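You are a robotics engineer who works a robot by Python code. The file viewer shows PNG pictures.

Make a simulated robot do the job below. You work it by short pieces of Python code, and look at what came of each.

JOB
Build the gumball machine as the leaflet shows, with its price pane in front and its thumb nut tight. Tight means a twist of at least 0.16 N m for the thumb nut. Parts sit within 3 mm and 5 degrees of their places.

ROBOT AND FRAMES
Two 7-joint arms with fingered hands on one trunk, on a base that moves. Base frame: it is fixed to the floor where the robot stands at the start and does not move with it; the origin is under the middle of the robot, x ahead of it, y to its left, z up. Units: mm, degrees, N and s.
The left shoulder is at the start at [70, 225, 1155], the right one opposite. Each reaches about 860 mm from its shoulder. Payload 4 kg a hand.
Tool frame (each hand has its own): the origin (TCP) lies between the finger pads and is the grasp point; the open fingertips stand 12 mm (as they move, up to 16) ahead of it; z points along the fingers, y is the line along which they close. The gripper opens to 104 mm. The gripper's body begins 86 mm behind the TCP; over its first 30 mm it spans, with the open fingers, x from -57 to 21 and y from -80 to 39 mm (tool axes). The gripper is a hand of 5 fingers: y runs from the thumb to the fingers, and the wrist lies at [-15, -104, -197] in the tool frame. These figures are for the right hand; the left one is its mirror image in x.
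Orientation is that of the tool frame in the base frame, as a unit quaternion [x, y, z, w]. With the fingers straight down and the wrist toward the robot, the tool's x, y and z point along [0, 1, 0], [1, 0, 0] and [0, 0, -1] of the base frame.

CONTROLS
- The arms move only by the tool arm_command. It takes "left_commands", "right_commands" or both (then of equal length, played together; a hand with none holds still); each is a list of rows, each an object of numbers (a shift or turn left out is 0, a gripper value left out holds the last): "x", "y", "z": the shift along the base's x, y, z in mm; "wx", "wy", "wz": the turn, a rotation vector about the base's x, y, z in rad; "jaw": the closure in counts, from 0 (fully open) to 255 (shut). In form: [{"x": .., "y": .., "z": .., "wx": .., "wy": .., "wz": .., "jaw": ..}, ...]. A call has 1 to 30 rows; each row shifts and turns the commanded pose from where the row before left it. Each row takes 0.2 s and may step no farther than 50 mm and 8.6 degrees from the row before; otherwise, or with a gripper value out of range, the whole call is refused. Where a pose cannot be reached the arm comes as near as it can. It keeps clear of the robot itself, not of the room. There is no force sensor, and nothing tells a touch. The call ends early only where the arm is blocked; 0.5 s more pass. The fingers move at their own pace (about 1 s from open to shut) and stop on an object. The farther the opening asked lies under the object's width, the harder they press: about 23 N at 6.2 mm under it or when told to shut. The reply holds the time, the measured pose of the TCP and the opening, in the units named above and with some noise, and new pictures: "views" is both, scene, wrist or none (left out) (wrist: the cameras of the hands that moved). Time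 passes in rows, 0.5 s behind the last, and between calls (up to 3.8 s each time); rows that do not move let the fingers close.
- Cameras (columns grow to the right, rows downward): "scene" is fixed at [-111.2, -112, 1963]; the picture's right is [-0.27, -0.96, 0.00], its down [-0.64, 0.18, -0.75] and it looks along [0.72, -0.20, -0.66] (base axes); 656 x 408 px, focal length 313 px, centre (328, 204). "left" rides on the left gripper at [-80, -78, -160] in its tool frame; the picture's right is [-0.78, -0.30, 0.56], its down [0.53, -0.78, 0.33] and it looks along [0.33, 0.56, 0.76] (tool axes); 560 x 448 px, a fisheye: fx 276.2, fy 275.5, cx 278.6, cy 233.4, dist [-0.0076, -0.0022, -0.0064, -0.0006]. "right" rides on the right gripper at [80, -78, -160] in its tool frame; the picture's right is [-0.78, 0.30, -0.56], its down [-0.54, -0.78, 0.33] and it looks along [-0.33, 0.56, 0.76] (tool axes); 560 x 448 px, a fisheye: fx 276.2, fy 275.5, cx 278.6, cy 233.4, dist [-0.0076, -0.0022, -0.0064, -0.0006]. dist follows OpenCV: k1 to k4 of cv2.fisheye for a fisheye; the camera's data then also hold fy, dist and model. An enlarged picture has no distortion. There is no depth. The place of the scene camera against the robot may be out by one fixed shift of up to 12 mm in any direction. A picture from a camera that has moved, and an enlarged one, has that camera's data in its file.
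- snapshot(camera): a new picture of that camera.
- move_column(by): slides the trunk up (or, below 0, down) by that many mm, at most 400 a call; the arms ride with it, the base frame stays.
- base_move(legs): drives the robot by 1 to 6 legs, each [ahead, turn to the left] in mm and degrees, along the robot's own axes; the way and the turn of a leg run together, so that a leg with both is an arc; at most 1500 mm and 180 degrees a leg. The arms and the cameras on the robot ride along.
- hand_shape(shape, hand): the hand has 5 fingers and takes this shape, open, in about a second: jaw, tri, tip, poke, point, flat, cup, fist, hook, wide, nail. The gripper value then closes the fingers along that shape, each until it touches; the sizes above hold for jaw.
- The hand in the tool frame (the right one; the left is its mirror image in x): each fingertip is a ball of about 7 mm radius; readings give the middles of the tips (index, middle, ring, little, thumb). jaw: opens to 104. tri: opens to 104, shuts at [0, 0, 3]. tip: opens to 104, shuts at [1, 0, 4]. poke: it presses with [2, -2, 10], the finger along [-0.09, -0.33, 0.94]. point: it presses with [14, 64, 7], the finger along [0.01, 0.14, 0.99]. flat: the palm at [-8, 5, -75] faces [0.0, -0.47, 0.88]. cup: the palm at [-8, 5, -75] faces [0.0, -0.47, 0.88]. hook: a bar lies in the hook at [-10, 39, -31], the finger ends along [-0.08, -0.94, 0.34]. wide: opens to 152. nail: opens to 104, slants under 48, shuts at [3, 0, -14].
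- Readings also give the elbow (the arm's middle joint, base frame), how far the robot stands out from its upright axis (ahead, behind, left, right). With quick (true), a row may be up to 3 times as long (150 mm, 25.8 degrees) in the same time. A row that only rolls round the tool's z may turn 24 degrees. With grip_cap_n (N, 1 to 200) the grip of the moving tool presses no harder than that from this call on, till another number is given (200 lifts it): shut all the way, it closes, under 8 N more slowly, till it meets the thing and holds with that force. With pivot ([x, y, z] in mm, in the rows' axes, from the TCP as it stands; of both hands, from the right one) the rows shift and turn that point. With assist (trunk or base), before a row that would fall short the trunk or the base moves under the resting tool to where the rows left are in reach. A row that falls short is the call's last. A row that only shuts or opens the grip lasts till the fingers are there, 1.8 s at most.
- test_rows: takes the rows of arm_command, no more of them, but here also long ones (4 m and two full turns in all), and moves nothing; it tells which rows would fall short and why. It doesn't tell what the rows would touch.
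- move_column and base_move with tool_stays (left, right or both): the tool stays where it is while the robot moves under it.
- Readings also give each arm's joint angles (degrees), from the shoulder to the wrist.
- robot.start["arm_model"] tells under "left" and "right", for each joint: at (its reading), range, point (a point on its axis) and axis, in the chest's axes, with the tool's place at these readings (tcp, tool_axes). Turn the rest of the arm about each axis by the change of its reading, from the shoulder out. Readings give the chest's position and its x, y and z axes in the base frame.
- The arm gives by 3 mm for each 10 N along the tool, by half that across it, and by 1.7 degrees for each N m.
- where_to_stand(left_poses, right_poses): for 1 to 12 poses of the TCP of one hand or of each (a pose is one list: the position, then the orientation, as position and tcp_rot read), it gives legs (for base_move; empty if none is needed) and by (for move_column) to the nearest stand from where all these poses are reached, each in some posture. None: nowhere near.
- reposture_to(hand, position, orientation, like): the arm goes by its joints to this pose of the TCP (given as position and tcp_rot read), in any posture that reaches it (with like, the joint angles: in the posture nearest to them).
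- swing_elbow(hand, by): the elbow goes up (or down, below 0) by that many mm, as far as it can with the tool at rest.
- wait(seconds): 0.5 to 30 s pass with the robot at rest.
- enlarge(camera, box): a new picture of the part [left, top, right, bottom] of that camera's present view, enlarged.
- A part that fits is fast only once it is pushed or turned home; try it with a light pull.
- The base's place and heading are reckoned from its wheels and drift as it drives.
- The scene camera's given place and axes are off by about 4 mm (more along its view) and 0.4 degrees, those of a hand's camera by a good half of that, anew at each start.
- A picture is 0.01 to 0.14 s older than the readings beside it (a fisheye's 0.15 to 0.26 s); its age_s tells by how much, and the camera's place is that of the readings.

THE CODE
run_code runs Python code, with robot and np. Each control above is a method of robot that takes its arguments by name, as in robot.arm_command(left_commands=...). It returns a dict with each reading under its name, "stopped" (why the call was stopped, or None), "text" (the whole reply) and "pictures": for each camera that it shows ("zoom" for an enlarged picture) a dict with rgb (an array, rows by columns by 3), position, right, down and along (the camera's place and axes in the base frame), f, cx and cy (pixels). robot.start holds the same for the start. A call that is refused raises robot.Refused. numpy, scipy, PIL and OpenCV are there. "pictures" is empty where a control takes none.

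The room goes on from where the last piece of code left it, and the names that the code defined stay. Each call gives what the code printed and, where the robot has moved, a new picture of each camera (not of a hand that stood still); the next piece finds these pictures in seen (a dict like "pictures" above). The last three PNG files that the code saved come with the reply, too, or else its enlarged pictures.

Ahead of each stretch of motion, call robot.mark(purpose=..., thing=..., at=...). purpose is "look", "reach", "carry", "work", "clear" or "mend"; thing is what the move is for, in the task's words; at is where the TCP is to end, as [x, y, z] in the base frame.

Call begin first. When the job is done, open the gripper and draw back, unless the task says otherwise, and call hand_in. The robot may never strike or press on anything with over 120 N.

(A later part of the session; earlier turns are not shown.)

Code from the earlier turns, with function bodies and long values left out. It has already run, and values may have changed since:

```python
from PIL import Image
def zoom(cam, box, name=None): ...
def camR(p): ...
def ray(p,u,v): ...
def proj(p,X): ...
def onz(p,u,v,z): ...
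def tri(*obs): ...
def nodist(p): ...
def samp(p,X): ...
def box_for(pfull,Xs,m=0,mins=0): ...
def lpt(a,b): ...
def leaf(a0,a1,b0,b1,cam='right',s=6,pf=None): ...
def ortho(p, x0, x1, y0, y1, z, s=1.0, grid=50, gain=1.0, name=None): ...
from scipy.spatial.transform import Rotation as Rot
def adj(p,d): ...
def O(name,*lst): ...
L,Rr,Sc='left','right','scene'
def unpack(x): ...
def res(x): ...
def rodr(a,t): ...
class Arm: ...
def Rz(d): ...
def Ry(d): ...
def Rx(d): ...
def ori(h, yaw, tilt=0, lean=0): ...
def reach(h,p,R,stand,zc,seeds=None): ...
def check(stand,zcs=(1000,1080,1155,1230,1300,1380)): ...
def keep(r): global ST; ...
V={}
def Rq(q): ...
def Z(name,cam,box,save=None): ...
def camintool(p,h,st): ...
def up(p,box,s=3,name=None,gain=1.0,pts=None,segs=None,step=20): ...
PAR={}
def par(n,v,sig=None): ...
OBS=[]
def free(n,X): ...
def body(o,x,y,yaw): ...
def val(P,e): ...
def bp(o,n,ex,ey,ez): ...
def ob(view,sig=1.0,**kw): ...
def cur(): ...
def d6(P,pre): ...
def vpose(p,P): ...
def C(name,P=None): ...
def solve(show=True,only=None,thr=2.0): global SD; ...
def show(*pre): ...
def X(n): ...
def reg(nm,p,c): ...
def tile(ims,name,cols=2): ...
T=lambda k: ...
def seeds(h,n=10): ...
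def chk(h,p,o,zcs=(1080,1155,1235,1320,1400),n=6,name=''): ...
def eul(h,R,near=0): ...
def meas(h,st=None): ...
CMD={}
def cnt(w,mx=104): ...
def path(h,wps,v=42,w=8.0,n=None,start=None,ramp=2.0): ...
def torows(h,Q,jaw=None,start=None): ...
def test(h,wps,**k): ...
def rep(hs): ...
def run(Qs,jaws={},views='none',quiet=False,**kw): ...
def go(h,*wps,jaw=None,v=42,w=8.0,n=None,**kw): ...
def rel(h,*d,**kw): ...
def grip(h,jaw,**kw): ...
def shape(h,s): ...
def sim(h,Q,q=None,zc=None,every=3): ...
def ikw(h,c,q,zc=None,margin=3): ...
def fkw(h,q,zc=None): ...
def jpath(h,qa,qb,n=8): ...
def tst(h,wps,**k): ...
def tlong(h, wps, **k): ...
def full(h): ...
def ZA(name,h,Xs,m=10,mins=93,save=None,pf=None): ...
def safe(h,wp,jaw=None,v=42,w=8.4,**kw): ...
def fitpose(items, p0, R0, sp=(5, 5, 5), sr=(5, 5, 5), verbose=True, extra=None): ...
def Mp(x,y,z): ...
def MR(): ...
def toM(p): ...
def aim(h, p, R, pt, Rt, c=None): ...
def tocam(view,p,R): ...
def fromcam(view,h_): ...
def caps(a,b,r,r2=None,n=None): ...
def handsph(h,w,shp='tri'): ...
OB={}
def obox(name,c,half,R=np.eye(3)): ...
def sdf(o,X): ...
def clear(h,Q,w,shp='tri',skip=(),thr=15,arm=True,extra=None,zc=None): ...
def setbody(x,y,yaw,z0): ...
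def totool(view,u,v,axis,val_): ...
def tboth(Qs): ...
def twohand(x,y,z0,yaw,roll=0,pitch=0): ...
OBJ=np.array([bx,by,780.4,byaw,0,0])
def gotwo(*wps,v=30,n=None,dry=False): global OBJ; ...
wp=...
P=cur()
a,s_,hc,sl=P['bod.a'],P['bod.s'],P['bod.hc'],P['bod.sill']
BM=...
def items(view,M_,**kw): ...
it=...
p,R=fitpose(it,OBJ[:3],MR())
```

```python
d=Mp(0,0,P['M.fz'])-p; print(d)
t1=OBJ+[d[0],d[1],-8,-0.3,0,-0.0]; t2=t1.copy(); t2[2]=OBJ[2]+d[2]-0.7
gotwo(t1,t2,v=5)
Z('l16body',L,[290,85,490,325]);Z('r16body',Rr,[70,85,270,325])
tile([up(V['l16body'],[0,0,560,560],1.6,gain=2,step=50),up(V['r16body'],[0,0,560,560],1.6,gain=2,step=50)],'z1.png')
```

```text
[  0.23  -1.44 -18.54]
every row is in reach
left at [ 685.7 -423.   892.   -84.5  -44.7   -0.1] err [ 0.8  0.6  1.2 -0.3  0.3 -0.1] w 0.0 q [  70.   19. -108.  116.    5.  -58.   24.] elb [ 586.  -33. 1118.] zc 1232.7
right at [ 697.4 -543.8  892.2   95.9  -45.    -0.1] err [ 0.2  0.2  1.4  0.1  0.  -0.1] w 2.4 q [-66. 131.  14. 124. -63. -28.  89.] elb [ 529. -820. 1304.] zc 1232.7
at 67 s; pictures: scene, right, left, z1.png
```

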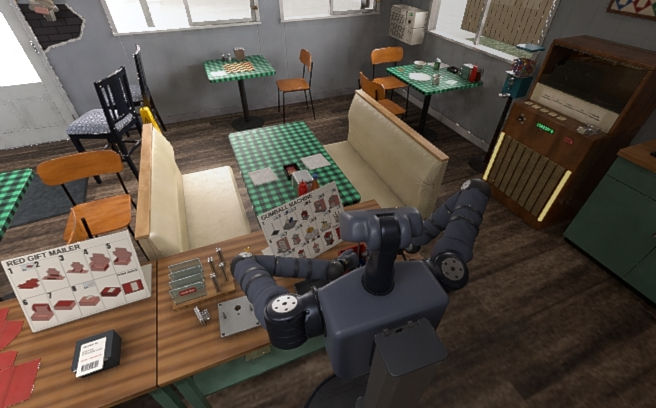

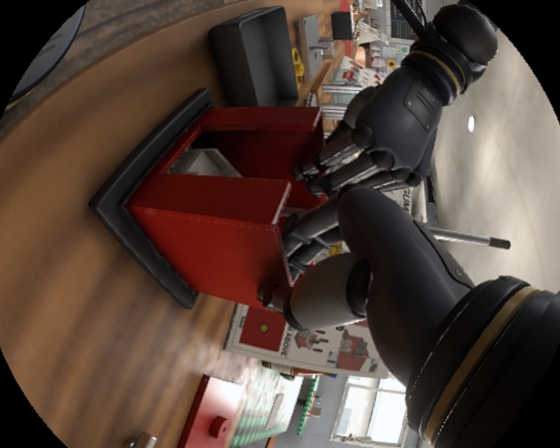

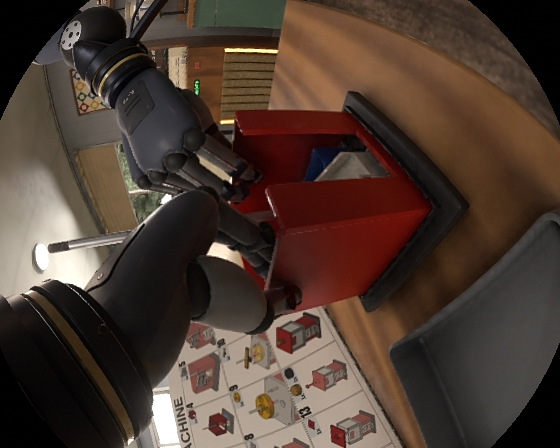

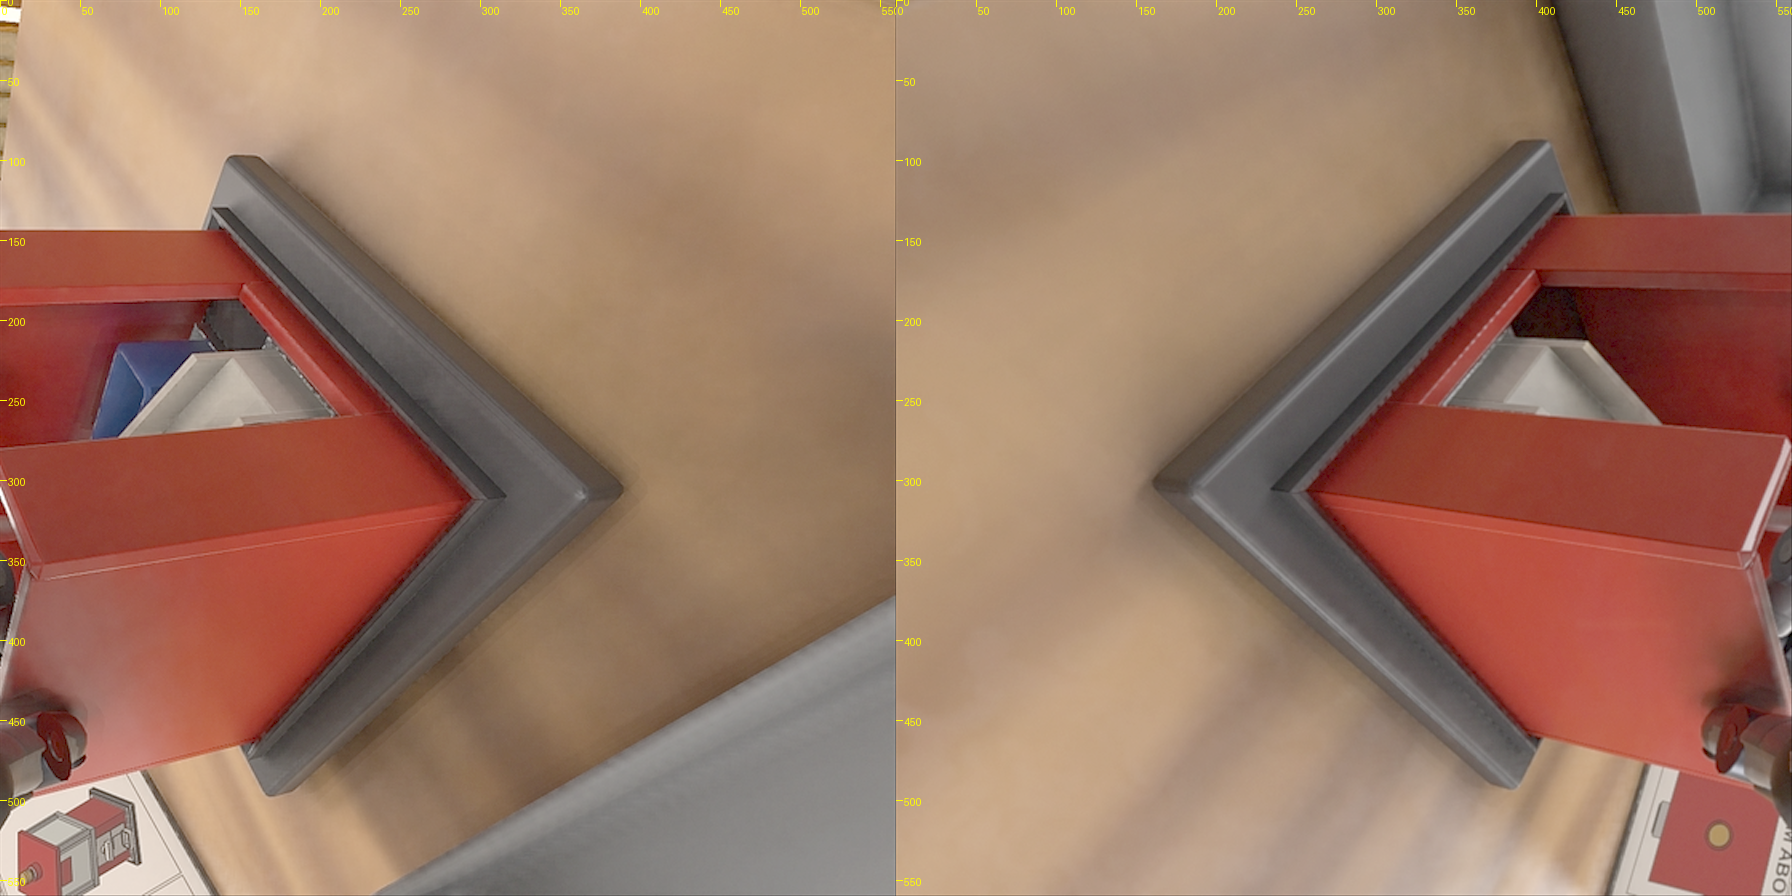

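```python
robot.mark(purpose='clear',thing='red body',at=[690,-560,950])
r=keep(robot.arm_command(left_commands=[{'jaw':cnt(20,102)}],right_commands=[{'jaw':cnt(20,102)}],views='none')); rep([L,Rr])
for k in [k for k in OB if k.startswith('body')]: del OB[k]
setbody(P['M.x'],P['M.y'],P['M.yaw'],797)
dp=np.array([P['door.x'],P['door.y'],816,P['door.yaw'],0,0]); hp=np.array([P['han.x'],P['han.y'],800,P['han.yaw']+90,0,0])
wl=[CMD[L]+[-16,0,45,0,0,0],(635,-300,965,-55,-30,0),(645,60,950,70,-3,0),dp+[0,0,50,0,0,0]]
wr=[CMD[Rr]+[-12,0,48,0,0,0],(730,-650,935,92,-22,0),hp+[0,0,55,0,0,0]]
QL=path(L,wl,w=8.5);QR=path(Rr,wr,n=18); print(len(QL),len(QR))
clear(L,QL,20,thr=20);clear(Rr,QR,20,thr=20); tboth({L:QL,Rr:QR})
```

```text
left at [ 685.6 -423.3  891.9  -84.5  -44.7   -0.1] err [ 0.7  0.3  1.1 -0.3  0.3 -0.1] w 20.1 q [  70.   19. -108.  116.    5.  -58.   24.] elb [ 586.  -33. 1121.] zc 1232.7
right at [ 697.6 -543.9  892.    95.9  -45.    -0.1] err [ 0.4  0.1  1.2  0.1  0.  -0.1] w 22.6 q [-66. 131.  14. 124. -64. -28.  89.] elb [ 529. -820. 1304.] zc 1232.7
27 18
clear: thumb/bodyL 7@0, fing/bodyL 9@0, fing/rod 14@0, fing/bodyFL 18@0
clear: fing/bodyR 6@0, thumb/bodyR 9@2, fing/bodyFR 13@0, fing/rod 16@0
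right hand would fall short: row 14, 15, 16, 17 (row 14: joint 1, 2 at its end (1 is at the shoulder); short by 11.0 mm and 1.0 degrees; another posture of the arm reaches the last pose; with assist the robot looks for a place from which the rows are in reach)
at 68 s; pictures: scene, right, left
```

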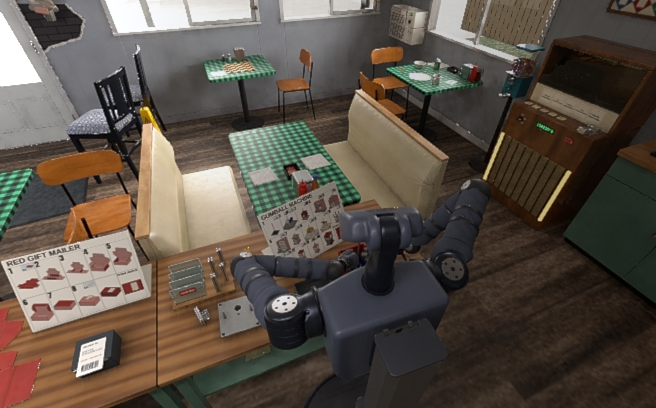

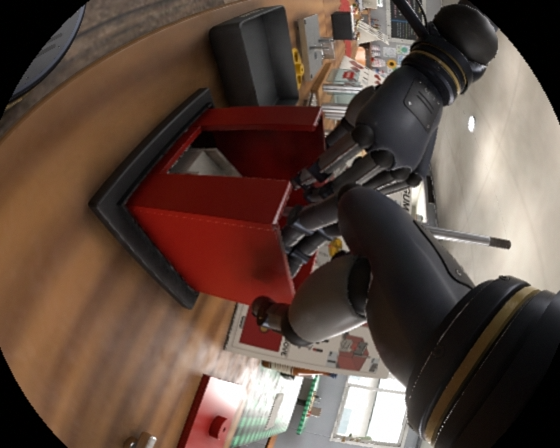

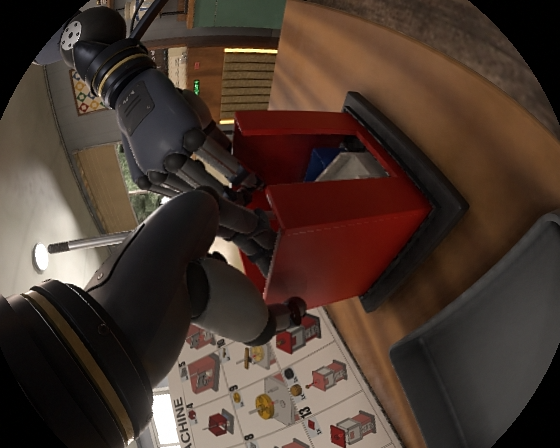

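```python
Z('l17body',L,[228,88,478,338]);Z('r17body',Rr,[85,88,335,338])
tile([up(V['l17body'],[0,0,560,560],1.6,gain=1.8,step=50),up(V['r17body'],[0,0,560,560],1.6,gain=1.8,step=50)],'z1.png')
```

```text
at 68 s; pictures: z1.png
```

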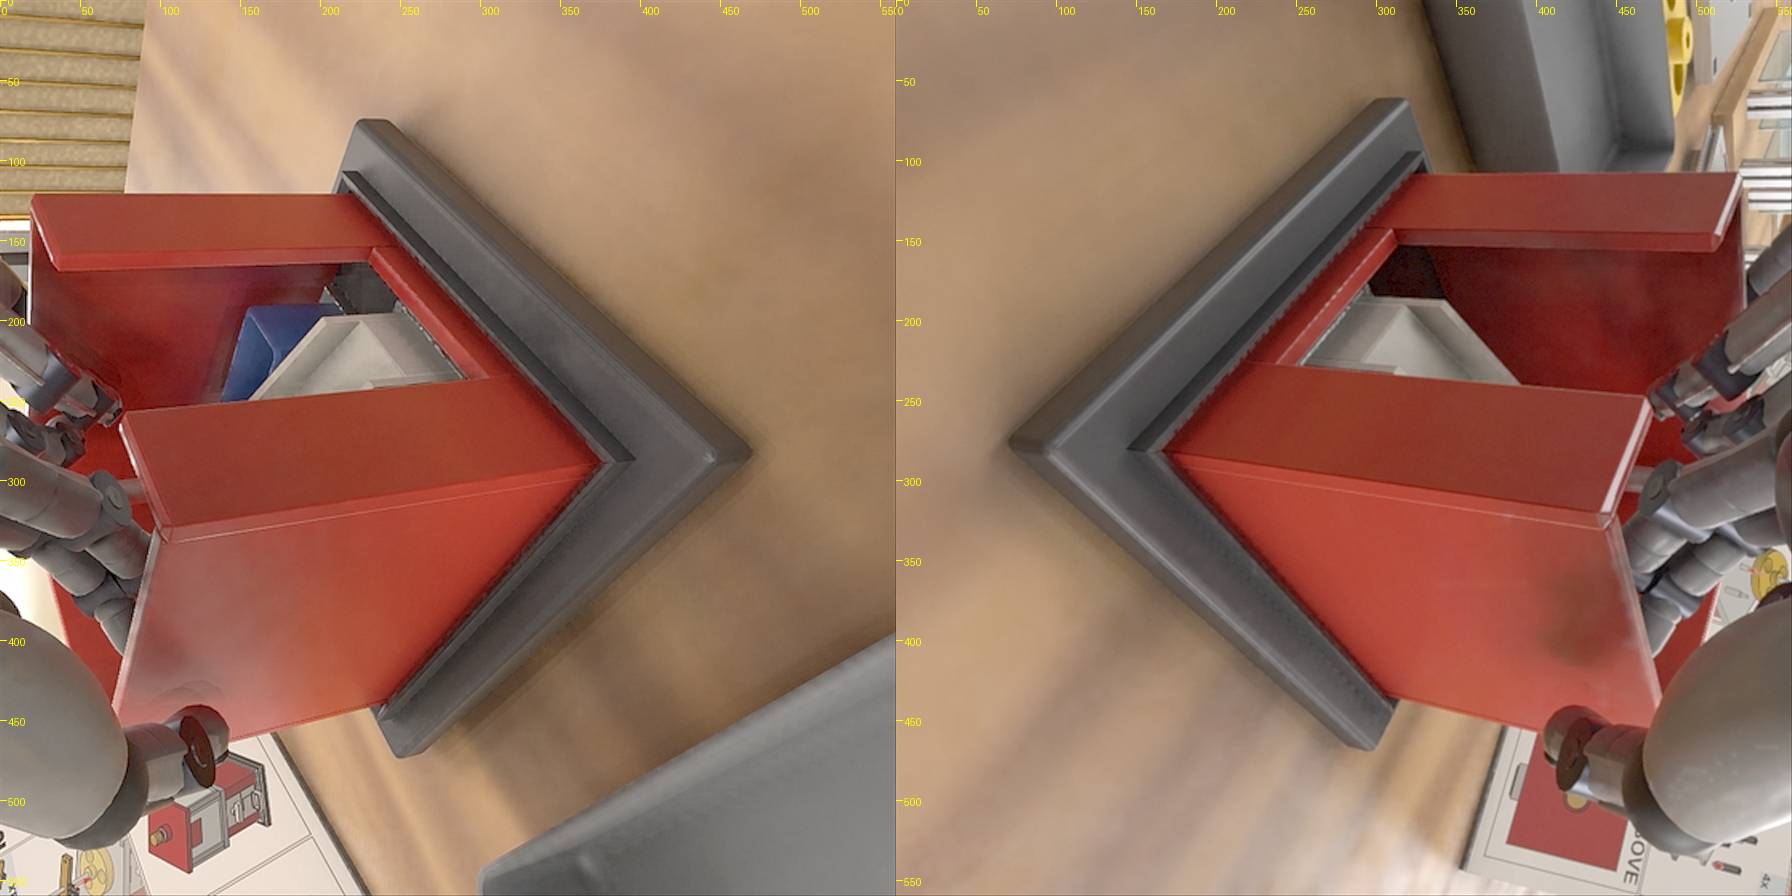

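```python
body('B',P['M.x'],P['M.y'],P['M.yaw']); par('B.z',796.3)
TBz=lambda k:(lambda P:P['B.z']+P[k])
for n,y in [('BOL','bod.a'),('BOR','-bod.a'),('BIL','bod.s'),('BIR','-bod.s')]: bp('B',n,'-bod.a',y,TBz('bod.hc'))
bp('B','BsL','-bod.a','bod.s',TBz('bod.sill'));bp('B','BsR','-bod.a','-bod.s',TBz('bod.sill'))
ob('l17body',BOR=(21.9,121.9),BIR=(38.8,158.8),BIL=(80.6,256.9),BOL=(106.9,330),BsR=(234.4,154.4),BsL=(304.4,235.6),rNR=(213.1,107.5),rNL=(385,288.1),rNLb=(397.5,286.9),rNRb=(223.8,106.9),rFL=(238.1,448.8))
ob('r17body',BOL=(525.6,107.5),BIL=(509.4,145.6),BIR=(467.5,246.9),BOR=(438.8,320.6),BsL=(310.6,143.1),BsR=(237.5,227.5),rNL=(329.4,95),rNR=(156.3,281.3),rNRb=(144.4,280.6),rNLb=(319.4,95))
ob('l15rod',2,rod=(181,266));ob('r15rod',2,rod=(387,280))
solve(thr=2.5);show('M.','B.','bod.','cam');P=cur()
q1=sim(Rr,path(Rr,[CMD[Rr]+[-12,0,48,0,0,0],(700,-640,945,92,-40,0)]),every=9)
q2=ikw(Rr,hp+[0,0,70,0,0,0],[48,60,-63,95,30,-30,-30]);print(q2)
jpath(Rr,q1,q2[0])
for w in [[CMD[Rr]+[-12,0,48,0,0,0],(690,-700,935,90,-45,0),(760,-717,890,87,-20,0),hp+[0,0,55,0,0,0],hp],[CMD[Rr]+[-12,0,48,0,0,0],(640,-700,935,90,-45,0),(700,-740,880,87,-35,0),hp+[0,0,55,0,0,0],hp],[CMD[Rr]+[-12,0,48,0,0,0],(680,-700,935,90,-20,0),(720,-740,860,87,0,0),hp+[0,0,55,0,0,0],hp]]: print(tlong(Rr,w))
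```

```text
rms 0.73 n 279
  big ('c2', 'l1coin') [-3.  -1.3]
  big ('doFN', 'l1door') [ 1.6 -2.9]
  big ('xNL', 'r9box') [ 2.8 -0.5]
  big ('xFL', 'r11box') [-2.6  0.8]
M.x=684.67±0.31 M.y=-482.71±0.24 M.yaw=6.14±0.07 M.rz=801.32±0.52 M.top=1074.70±0.65 M.cf=-8.31±0.21 M.cn=-51.65±0.19 M.cw=18.61±0.05 M.bf=42.52±0.24 M.bn=-32.69±0.19 M.bl=-21.96±0.16 M.br=-55.60±0.16 M.rim=67.18±0.12 M.rimz=801.97±0.53 M.fz=796.42±0.52
B.x=685.40±0.39 B.y=-482.47±0.44 B.yaw=6.13±0.20 B.z=796.38±0.59
bod.x=677.08±0.43 bod.y=-667.15±0.37 bod.yaw=-5.46±0.10 bod.a=62.67±0.12 bod.h=109.38±0.79 bod.s=30.72±0.12 bod.sill=12.12±0.26 bod.hc=108.53±0.26 bod.t=4.34±0.31
camleft.0=-0.05±0.48 camleft.1=-0.75±0.32 camleft.2=-2.02±0.51 camleft.3=-0.10±0.06 camleft.4=0.18±0.06 camleft.5=-0.21±0.05 camright.0=2.40±0.42 camright.1=0.64±0.31 camright.2=-0.29±0.59 camright.3=-0.17±0.06 camright.4=0.24±0.05 camright.5=0.01±0.05 camscene.0=5.22±3.34 camscene.1=2.19±3.68 camscene.2=-1.50±1.88 camscene.3=-0.51±0.15 camscene.4=-0.43±0.13 camscene.5=-0.13±0.08
0 [ 695. -544.  900.   96.  -45.    0.] [-64. 130.  12. 125. -63. -28.  89.] 0.0 0.0 [ 526. -823. 1310.]
5 [ 700. -640.  945.   92.  -40.    0.] [-51.  93.  24. 122. -69.  18.  84.] 0.0 0.0 [ 357. -910. 1235.]
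(array([ 63.97,  54.94, -76.42,  59.33, 119.7 , -72.95, -91.31]), np.float64(0.05631758247060352), np.float64(0.005746381382429954), array([ 256.55, -483.86,  -85.79]))
[ 700. -640.  945.] [ 92. -40.  -0.] wrist [ 588. -748. 1106.] elbow [ 357. -910. 1235.] cam [ 539. -724. 1016.]
[ 765. -710.  972.] [ 77. -50.   7.] wrist [ 599. -795. 1095.] elbow [ 338. -912. 1216.] cam [ 576. -751. 1002.]
[ 805. -804.  974.] [ 59. -56.  10.] wrist [ 608. -831. 1078.] elbow [ 330. -910. 1190.] cam [ 611. -782.  984.]
[ 811. -887.  940.] [ 41. -54.   7.] wrist [ 622. -854. 1055.] elbow [ 335. -905. 1162.] cam [ 634. -809.  960.]
[ 797. -927.  881.] [ 31. -46.  -3.] wrist [ 645. -863. 1032.] elbow [ 354. -896. 1136.] cam [ 644. -818.  937.]
[ 779. -912.  824.] [ 32. -34. -15.] wrist [ 678. -860. 1017.] elbow [ 385. -884. 1118.] cam [ 651. -808.  929.]
[ 772. -857.  797.] [ 47. -17. -21.] wrist [ 718. -849. 1014.] elbow [ 424. -870. 1112.] cam [ 662. -792.  945.]
[ 779. -786.  812.] [ 67.  -3. -15.] wrist [ 764. -835. 1030.] elbow [ 468. -853. 1122.] cam [ 684. -785.  982.]
[ 801. -717.  870.] [87. -0. -0.] wrist [ 809. -822. 1067.] elbow [ 509. -834. 1147.] cam [ 716. -790. 1030.]
14 rows: right hand would fall short: row 9, 10, 11, 12 (row 9: joint 2, 7 at its end (1 is at the shoulder); short by 12.0 mm and 4.0 degrees; another posture of the arm reaches the last pose; with assist the robot looks for a place from which the rows are in reach)
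15 rows: right hand would fall short: row 10, 11, 12, 13, 14, 15 (row 10: joint 2, 7 at its end (1 is at the shoulder); short by 4.0 mm and 1.0 degrees; another posture of the arm reaches the last pose; with assist the robot looks for a place from which the rows are in
13 rows: right hand would fall short: row 9, 10, 11, 12, 13 (row 9: joint 1 at its end (1 is at the shoulder); short by 10.0 mm and 1.0 degrees; another posture of the arm reaches the last pose; with assist the robot looks for a place from which the rows are in reach)
at 68 s; pictures: scene
```

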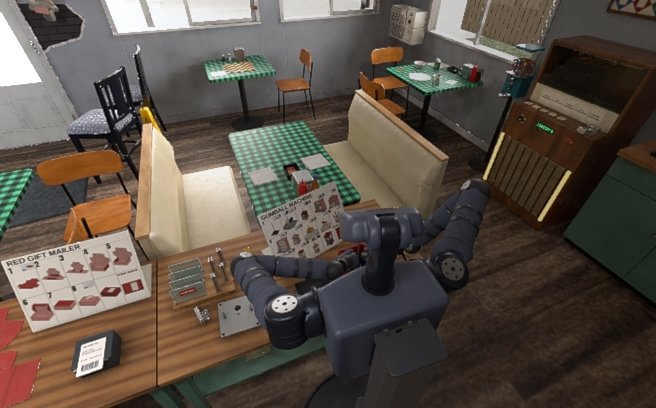

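```python
up1=np.array([690,-600,950,93,-42,0.])
q1=sim(Rr,path(Rr,[CMD[Rr]+[-12,0,48,0,0,0],up1]),every=9)
for lk in ([30,60,-40,60,-60,73,89],[10,65,-30,60,-80,60,100],[-20,70,0,60,-90,50,110]):
    q2=ikw(Rr,hp+[0,0,75,0,0,0],lk);print(q2[:3]); jpath(Rr,q1,q2[0],n=5)
hpl=np.r_[Mp(-100,0,877),96,-90,0]
sim(Rr,path(Rr,[hp,hp+[0,0,60,0,0,0],(650,-660,900,92,-50,0),(560,-560,885,96,-85,0),hpl],start=hp+[0,0,75,0,0,0]),q=q2[0])
```

```text
0 [ 695. -544.  899.   96.  -45.    0.] [-64. 130.  12. 125. -63. -28.  89.] 0.0 0.0 [ 526. -823. 1310.]
4 [ 690. -600.  950.   93.  -42.    0.] [-42. 110.   5. 128. -76.  -3.  99.] 0.0 0.1 [ 415. -889. 1305.]
(array([ 50.92,  51.05, -48.98,  59.8 , -77.37,  82.3 ,  92.73]), np.float64(0.017056972145490602), np.float64(0.0019130325357783879))
[ 690. -600.  950.] [ 93. -42.  -0.] wrist [ 575. -711. 1107.] elbow [ 415. -889. 1305.] cam [ 528. -686. 1015.]
[ 734. -732.  940.] [ 80. -40.  -7.] wrist [ 606. -794. 1112.] elbow [ 361. -908. 1266.] cam [ 561. -770. 1020.]
[ 743. -810.  909.] [ 71. -32.  -7.] wrist [ 628. -856. 1096.] elbow [ 343. -911. 1204.] cam [ 576. -822. 1011.]
[ 750. -819.  869.] [ 70. -21.  -5.] wrist [ 666. -881. 1067.] elbow [ 366. -897. 1143.] cam [ 603. -837.  996.]
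[ 771. -777.  850.] [ 76. -10.  -2.] wrist [ 730. -867. 1051.] elbow [ 424. -866. 1105.] cam [ 651. -822.  997.]
[ 801. -717.  875.] [87. -0. -0.] wrist [ 809. -822. 1072.] elbow [ 501. -823. 1105.] cam [ 716. -790. 1035.]
(array([ 45.29,  46.93, -34.7 ,  59.81, -87.28,  88.12,  93.52]), np.float64(0.023357780785778746), np.float64(0.0027370391866418267))
[ 690. -600.  950.] [ 93. -42.  -0.] wrist [ 575. -711. 1107.] elbow [ 415. -889. 1305.] cam [ 528. -686. 1015.]
[ 741. -730.  947.] [ 81. -41.  -7.] wrist [ 609. -792. 1117.] elbow [ 360. -909. 1262.] cam [ 566. -770. 1024.]
[ 753. -814.  922.] [ 72. -35.  -9.] wrist [ 633. -856. 1107.] elbow [ 341. -910. 1196.] cam [ 584. -825. 1019.]
[ 760. -830.  883.] [ 70. -24.  -7.] wrist [ 670. -884. 1080.] elbow [ 363. -893. 1130.] cam [ 608. -843. 1005.]
[ 777. -788.  858.] [ 75. -11.  -3.] wrist [ 731. -872. 1060.] elbow [ 421. -858. 1086.] cam [ 653. -828. 1004.]
[ 801. -717.  875.] [87. -0. -0.] wrist [ 809. -822. 1072.] elbow [ 499. -809. 1080.] cam [ 716. -790. 1035.]
(array([ 42.94,  44.21, -27.27,  59.82, -92.91,  91.49,  93.52]), np.float64(0.054071789458855025), np.float64(0.0036561122468648202))
[ 690. -600.  950.] [ 93. -42.  -0.] wrist [ 575. -711. 1107.] elbow [ 415. -889. 1305.] cam [ 528. -686. 1015.]
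[ 744. -729.  951.] [ 81. -42.  -8.] wrist [ 611. -791. 1120.] elbow [ 360. -909. 1259.] cam [ 569. -771. 1026.]
[ 759. -816.  930.] [ 72. -37. -10.] wrist [ 635. -856. 1112.] elbow [ 340. -910. 1191.] cam [ 588. -828. 1023.]
[ 765. -837.  890.] [ 70. -26.  -8.] wrist [ 671. -886. 1087.] elbow [ 362. -890. 1122.] cam [ 611. -847. 1009.]
[ 780. -794.  862.] [ 75. -12.  -4.] wrist [ 731. -875. 1065.] elbow [ 421. -853. 1076.] cam [ 654. -831. 1006.]
[ 801. -717.  875.] [87. -0. -0.] wrist [ 809. -822. 1072.] elbow [ 500. -799. 1067.] cam [ 716. -790. 1035.]
0 [ 801. -717.  865.   87.    0.    0.] [ 43.  44. -27.  59. -93.  91.  92.] 0.2 0.0 [ 500. -797. 1064.]
3 [ 801. -717.  849.   87.    0.    0.] [ 42.  43. -28.  57. -94.  90.  91.] 0.0 0.0 [ 501. -793. 1060.]
6 [ 736. -697.  892.   89.  -21.    0.] [ 10.  59. -11.  98. -87.  68.  94.] 0.2 0.0 [ 374. -862. 1067.]
9 [ 666. -669.  900.   91.  -44.    0.] [-33.  58.  16. 121. -87.  41.  76.] 0.2 0.0 [ 247. -869. 1081.]
12 [ 598. -624.  896.   94.  -68.    0.] [-48.  31.  20. 128. -75.  37.  27.] 0.0 0.0 [ 124. -767. 1033.]
15 [ 567. -530.  881.   96.  -88.    0.] [-47.   6.  11. 122. -67.  48. -16.] 0.0 0.0 [  87. -631.  996.]
17 [ 585. -493.  877.   96.  -90.    0.] [-43.   3.   5. 120. -71.  45. -18.] 0.0 0.0 [ 102. -612.  979.]
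at 68 s; pictures: none, as the robot has not moved
```

```python
robot.mark(purpose='reach',thing='door plate',at=dp[:3].round().tolist())
QR=path(Rr,[CMD[Rr]+[-12,0,48,0,0,0],up1],n=8)
if tboth({L:QL,Rr:QR}): run({L:QL,Rr:QR},{L:[cnt(20,102)]*5+[cnt(34,102)],Rr:[cnt(20,102)]*6+[cnt(64,102)]})
def repos(h,c,like):
    c=np.array(c,float)
    r=keep(robot.reposture_to(hand=h,position=c[:3].tolist(),orientation=Rot.from_matrix(ori(h,*c[3:])).as_quat().tolist(),like=[float(a) for a in like])); CMD[h]=c.copy(); rep([h]); print(r['stopped'],r['time_s'])
q2=ikw(Rr,hp+[0,0,85,0,0,0],[51,51,-49,60,-77,82,93]);jpath(Rr,ST['right_joint angles'],q2[0],n=5)
```

```text
every row is in reach
left at [651.2 191.2 866.1 111.8   0.3   0.2] err [0.3 0.4 0.1 0.1 0.3 0.2] w 32.6 q [ 55.  70. -75.  92.  50. -98. 135.] elb [ 393.  174. 1163.] zc 1233.0
right at [ 690.8 -599.9  950.7   93.   -42.5    0.1] err [ 0.8  0.1  0.7 -0.  -0.5  0.1] w 62.4 q [-42. 111.   5. 128. -78.  -4. 100.] elb [ 416. -887. 1309.] zc 1233.0
[ 691. -599.  951.] [ 93. -42.   0.] wrist [ 575. -710. 1106.] elbow [ 418. -887. 1308.] cam [ 528. -685. 1015.]
[ 736. -732.  942.] [ 79. -40.  -7.] wrist [ 606. -793. 1114.] elbow [ 363. -907. 1270.] cam [ 561. -769. 1021.]
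[ 744. -811.  913.] [ 71. -33.  -8.] wrist [ 628. -855. 1100.] elbow [ 343. -911. 1209.] cam [ 577. -821. 1015.]
[ 751. -821.  875.] [ 69. -21.  -6.] wrist [ 666. -881. 1073.] elbow [ 365. -898. 1148.] cam [ 603. -836. 1002.]
[ 772. -778.  858.] [ 75. -10.  -2.] wrist [ 730. -867. 1059.] elbow [ 423. -868. 1109.] cam [ 651. -822. 1005.]
[ 801. -717.  885.] [87.  0. -0.] wrist [ 809. -822. 1082.] elbow [ 500. -825. 1109.] cam [ 716. -790. 1045.]
at 75 s; pictures: scene, right, left
```

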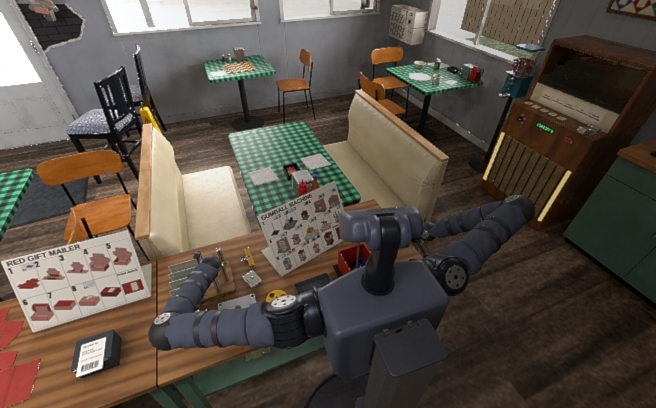

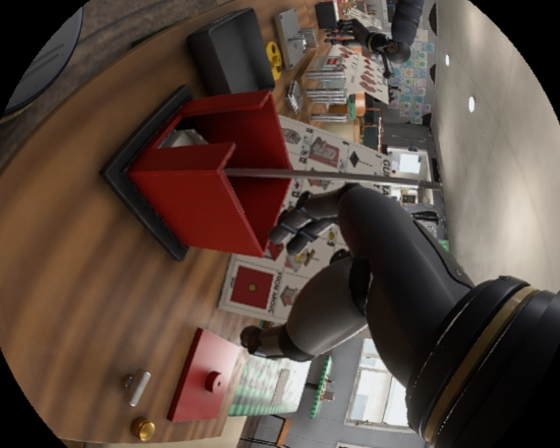

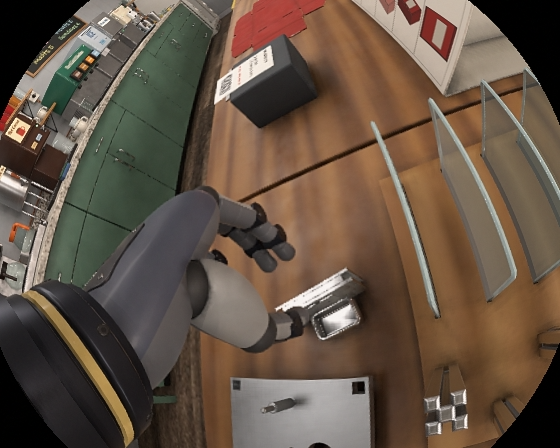

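```python
go(L,dp+[0.3,-0.7,0,0,0,0],v=25)
grip(L,255,grip_cap_n=20)
Z('l18door',L,[262,235,382,355],'z1.png');Z('r18body',Rr,[140,80,300,260],'z2.png')
Z('r18han',Rr,[95,355,188,448],'z3.png');
```

```text
left at [651.2 191.1 815.4 111.8   0.3   0.2] err [-0.   1.  -0.6  0.1  0.3  0.2] w 32.6 q [ 50.  66. -76.  86.  48. -93. 136.] elb [ 405.  164. 1141.] zc 1233.0
left at [651.3 191.2 815.3 111.8   0.3   0.2] err [ 0.1  1.1 -0.7  0.1  0.3  0.2] w 9.4 q [ 50.  66. -76.  86.  48. -93. 136.] elb [ 405.  164. 1141.] zc 1233.0
tips [[-9.0, 8.6, 3.6], [8.6, 10.3, 2.8], [25.9, -7.1, -57.2], [36.2, -8.4, -63.2], [-0.1, -15.3, 3.8]]
at 77 s; pictures: scene, left, z1.png, z2.png, z3.png
```

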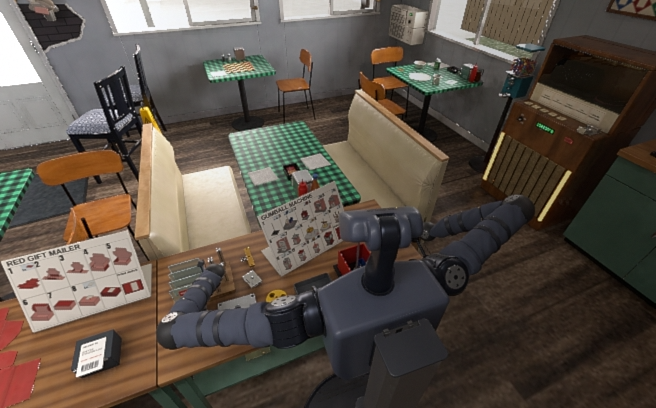

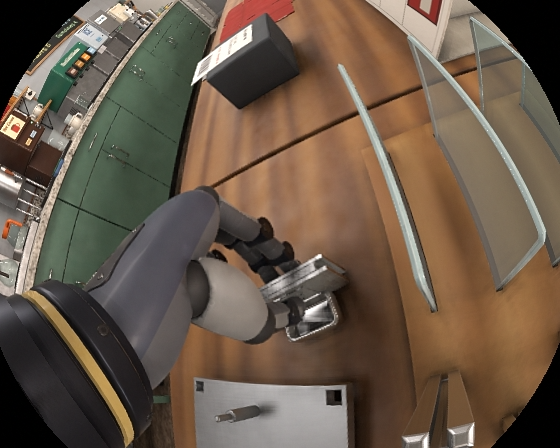

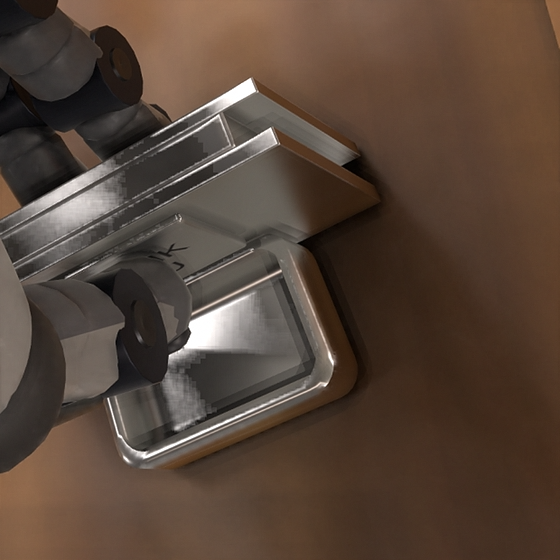

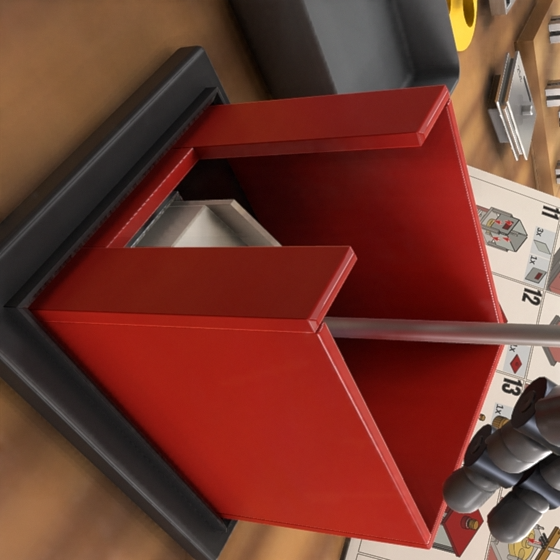

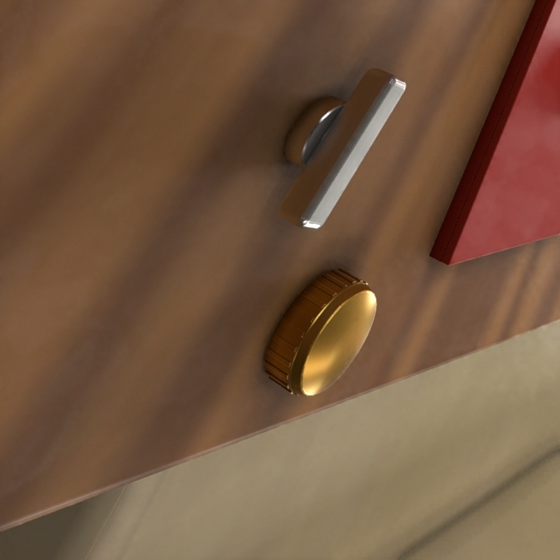

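```python
def allsph(h,c,w,q=None):
    S=handsph(h,w); R=ori(h,*c[3:]); A=np.vstack(list(S.values())); A[:,:3]=A[:,:3]@R.T+c[:3]
    q=ikw(h,c,ST[h+'_joint angles'] if q is None else q,margin=0)[0]; Ps=fkw(h,q)[2]
    return np.vstack([A,caps(Ps[3],Ps[5],55,45)])
def handgap(h,Q,w,w2=40):
    o=Rr if h==L else L; B_=allsph(o,CMD[o],w2); best=(1e9,)
    for i,c in enumerate(np.atleast_2d(Q)):
        A=allsph(h,c,w); d=(np.linalg.norm(A[:,None,:3]-B_[None,:,:3],axis=2)-A[:,None,3]-B_[None,:,3]).min(); best=min(best,(d,i))
    print('gap to other hand',np.round(best,0))
def Bp(x,y,z): P=cur(); return np.r_[(Rz(P['B.yaw'])@[x,y,0])[:2]+[P['B.x'],P['B.y']],z]
def toB(p): P=cur(); return Rz(-P['B.yaw'])@(np.array(p)-[P['B.x'],P['B.y'],0])
def BR(): return Rz(PAR['B.yaw'][0])
del OB['door']
t=np.r_[Bp(-59.5,0,955),6.1,0,0]
wp=[CMD[L]+[0,0,70,0,0,0],(640,0,955,65,0,0),(615,-330,975,15,0,0),t]
Q=path(L,wp,w=8.4); clear(L,Q,10,thr=20); handgap(L,Q,10,62); print(tlong(L,wp+[t-[0,0,50,0,0,0]]))
handgap(L,t-[0,0,70,0,0,0],10,62)
for dz in (50,60,70,80): clear(L,t-[0,0,dz,0,0,0],24,thr=8)
```

```text
clear: fing/rod 14@19, palm/rod 19@20
gap to other hand [40. 20.]
23 rows: every row is in reach
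gap to other hand [30.  0.]
clear: all > 8
clear: all > 8
clear: all > 8
clear: all > 8
at 77 s; pictures: scene
```

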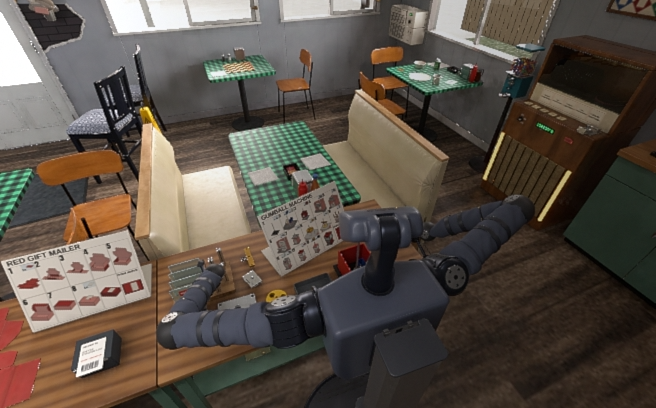

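```python
robot.mark(purpose='carry',thing='door plate',at=Bp(-60,0,875).round().tolist())
wp=[CMD[L]+[0,0,70,0,0,0],(635,0,955,65,0,0),(605,-330,975,15,0,0),t+[-10,12,6,0,0,0],t]
safe(L,wp);
```

```text
21 rows: every row is in reach
left at [ 624.8 -490.1  955.7    6.     0.2   -0.2] err [-1.4 -1.3  0.7 -0.1  0.2 -0.2] w 7.1 q [  78.   -8.  -96.  104.   44. -104.  113.] elb [ 613. -187. 1166.] zc 1235.0
at 82 s; pictures: scene, left
```

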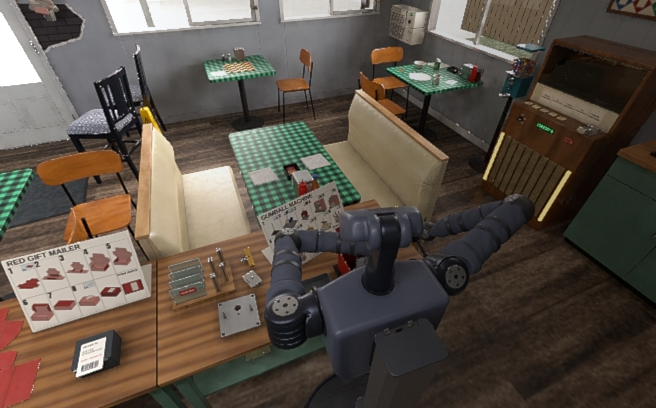

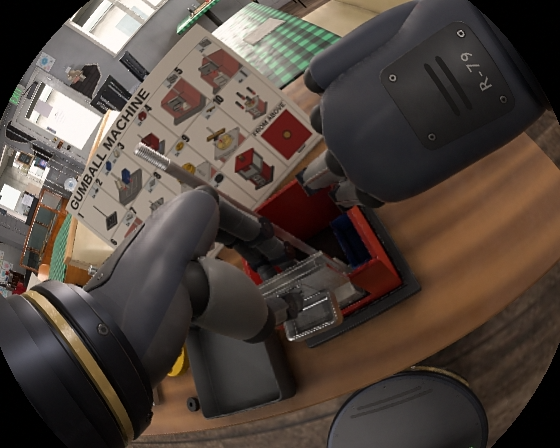

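```python
Z('l19door',L,[255,225,395,365]);ZA('r19door',Rr,[Bp(-62,62,905),Bp(-62,-62,905),Bp(-62,37,965),Bp(-62,-37,965),Bp(-90,0,920)],m=6)
tile([up(V['l19door'],[0,0,560,560],1.6,gain=1.4,step=50),up(V['r19door'],[0,0,560,560],1.6,gain=1.4,step=50)],'z1.png')
```

```text
at 82 s; pictures: z1.png
```

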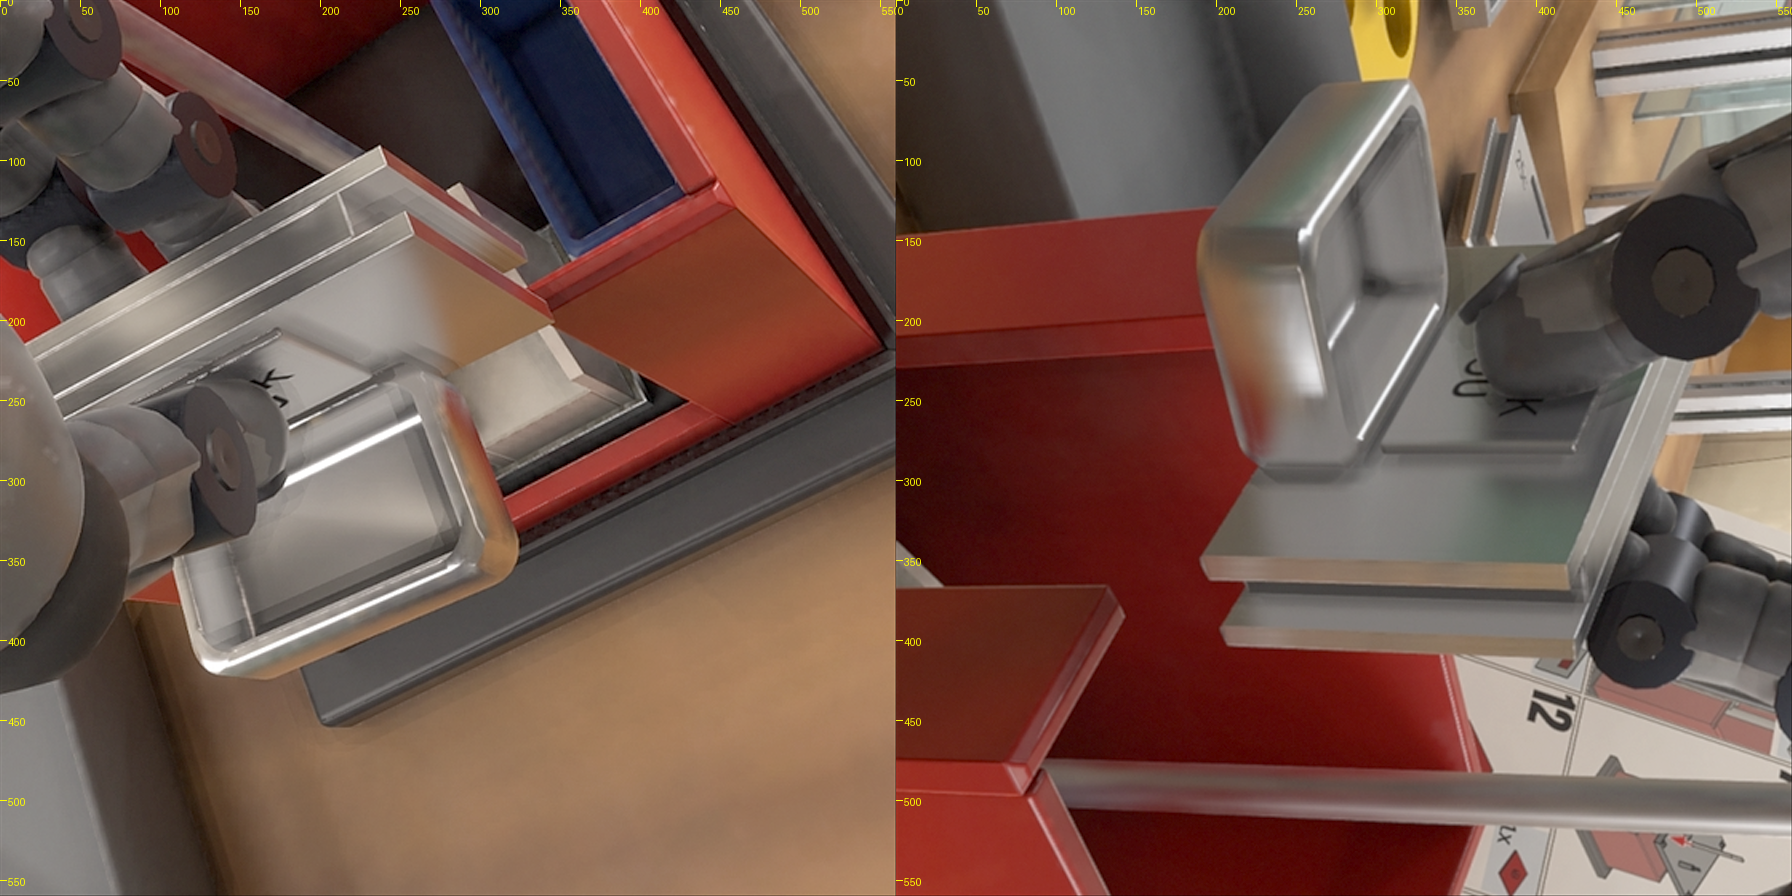

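```python
ob('r18body',BOL=(445,85),BIL=(416,133),BIR=(349,246),BOR=(310,320),BsL=(193,148),BsR=(105,248))
ob('l19door',BOR=(457.5,128.1),BsR=(445,258.5)); ob('l19door',2,BIR=(344.4,194.4))
ob('r19door',BIR=(130.6,366.3),BOR=(67.5,476.9))
solve(thr=2.5);show('B.');P=cur()
t_,w_,h_=P['door.t'],P['door.w'],P['door.h']
DM=dict(BT=(t_,-w_,h_),FT=(-t_,-w_,h_),FB=(-t_,-w_,0),BB=(t_,-w_,0),FTL=(-t_,w_,h_),FBL=(-t_,w_,0),BTL=(t_,w_,h_))
it=items('l19door',DM,BT=(237.5,90.6),FT=(258.8,146.3),FB=(345.6,200.6),BB=(327.5,154.4))+items('r19door',DM,FB=(190,348.8),FT=(420,351.9),BB=(206.9,403.1),BT=(423.8,410.6))
p,R=fitpose(it,Bp(-61,0,920),BR(),sr=(2,2,1.5)); print(toB(p))
def inobj(view,u,v,p,R,axis,val_):
    o,d=ray(C(view),u,v); o=R.T@(o-p); d=R.T@d; return o+d*(val_-o[axis])/d[axis]
for uv in [(241.3,103.8),(253.8,132.5),(211.3,120.6),(220.6,146.9)]: print(inobj('l19door',*uv,p,R,2,h_))
for uv in [(195,362.5),(202.5,392.5),(421.3,367.5),(422.5,395.6)]: print(inobj('r19door',*uv,p,R,1,-w_))
print(inobj('r19door',219.4,363.8,p,R,2,0))
def overlay(view,segs,p=np.zeros(3),R=np.eye(3),box=(0,0,560,560),s=1.6,gain=1.4,more=None):
    c=C(view); S=[proj(c,np.array(g,float)@R.T+p).tolist() for g in segs]
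    if more: S+=[(proj(c,np.array(g,float)).tolist(),(255,255,0,220)) for g in more]
    return up(V[view],box,s,segs=S,gain=gain,step=50)
def boxsegs(x0,x1,y0,y1,z0,z1):
    r=lambda z:[(x0,y0,z),(x1,y0,z),(x1,y1,z),(x0,y1,z),(x0,y0,z)]
    return [r(z0),r(z1)]+[[(x,y,z0),(x,y,z1)] for x in(x0,x1) for y in(y0,y1)]
tile([overlay(k,boxsegs(-t_,t_,-w_,w_,0,h_),p,R) for k in('l19door','r19door')],'z1.png')
```

```text
rms 0.77 n 290
  big ('c2', 'l1coin') [-2.9 -1.3]
  big ('doFN', 'l1door') [ 1.5 -2.9]
  big ('xNL', 'r9box') [ 2.8 -0.4]
  big ('xFL', 'r11box') [-2.6  0.8]
  big ('BOR', 'r18body') [-3.5 -0.5]
  big ('BIR', 'l19door') [-10.6   2.7]
B.x=685.51±0.32 B.y=-482.37±0.33 B.yaw=6.23±0.14 B.z=796.69±0.53
pose [ 623.19 -489.66  923.28] rpy [0.7  1.35 2.52] sd [0.57 0.18 0.25 0.27 0.22 0.86] 
 res [ 0.5  1.1  0.1 -0.5  0.1 -0.2 -2.1 -1.2 -1.7 -0.3  0.5  0.5 -2.4 -0.4  3.3 -0. ]
[-62.74  -0.48 923.28]
[  3.22 -36.69  43.68]
[ -2.99 -36.94  43.68]
[  3.08 -30.17  43.68]
[ -2.49 -30.13  43.68]
[ -2.87 -36.93   0.53]
[  3.49 -36.93   0.23]
[ -2.85 -36.93  43.51]
[  2.69 -36.93  43.15]
[  3.51 -27.49   0.  ]
at 82 s; pictures: z1.png
```

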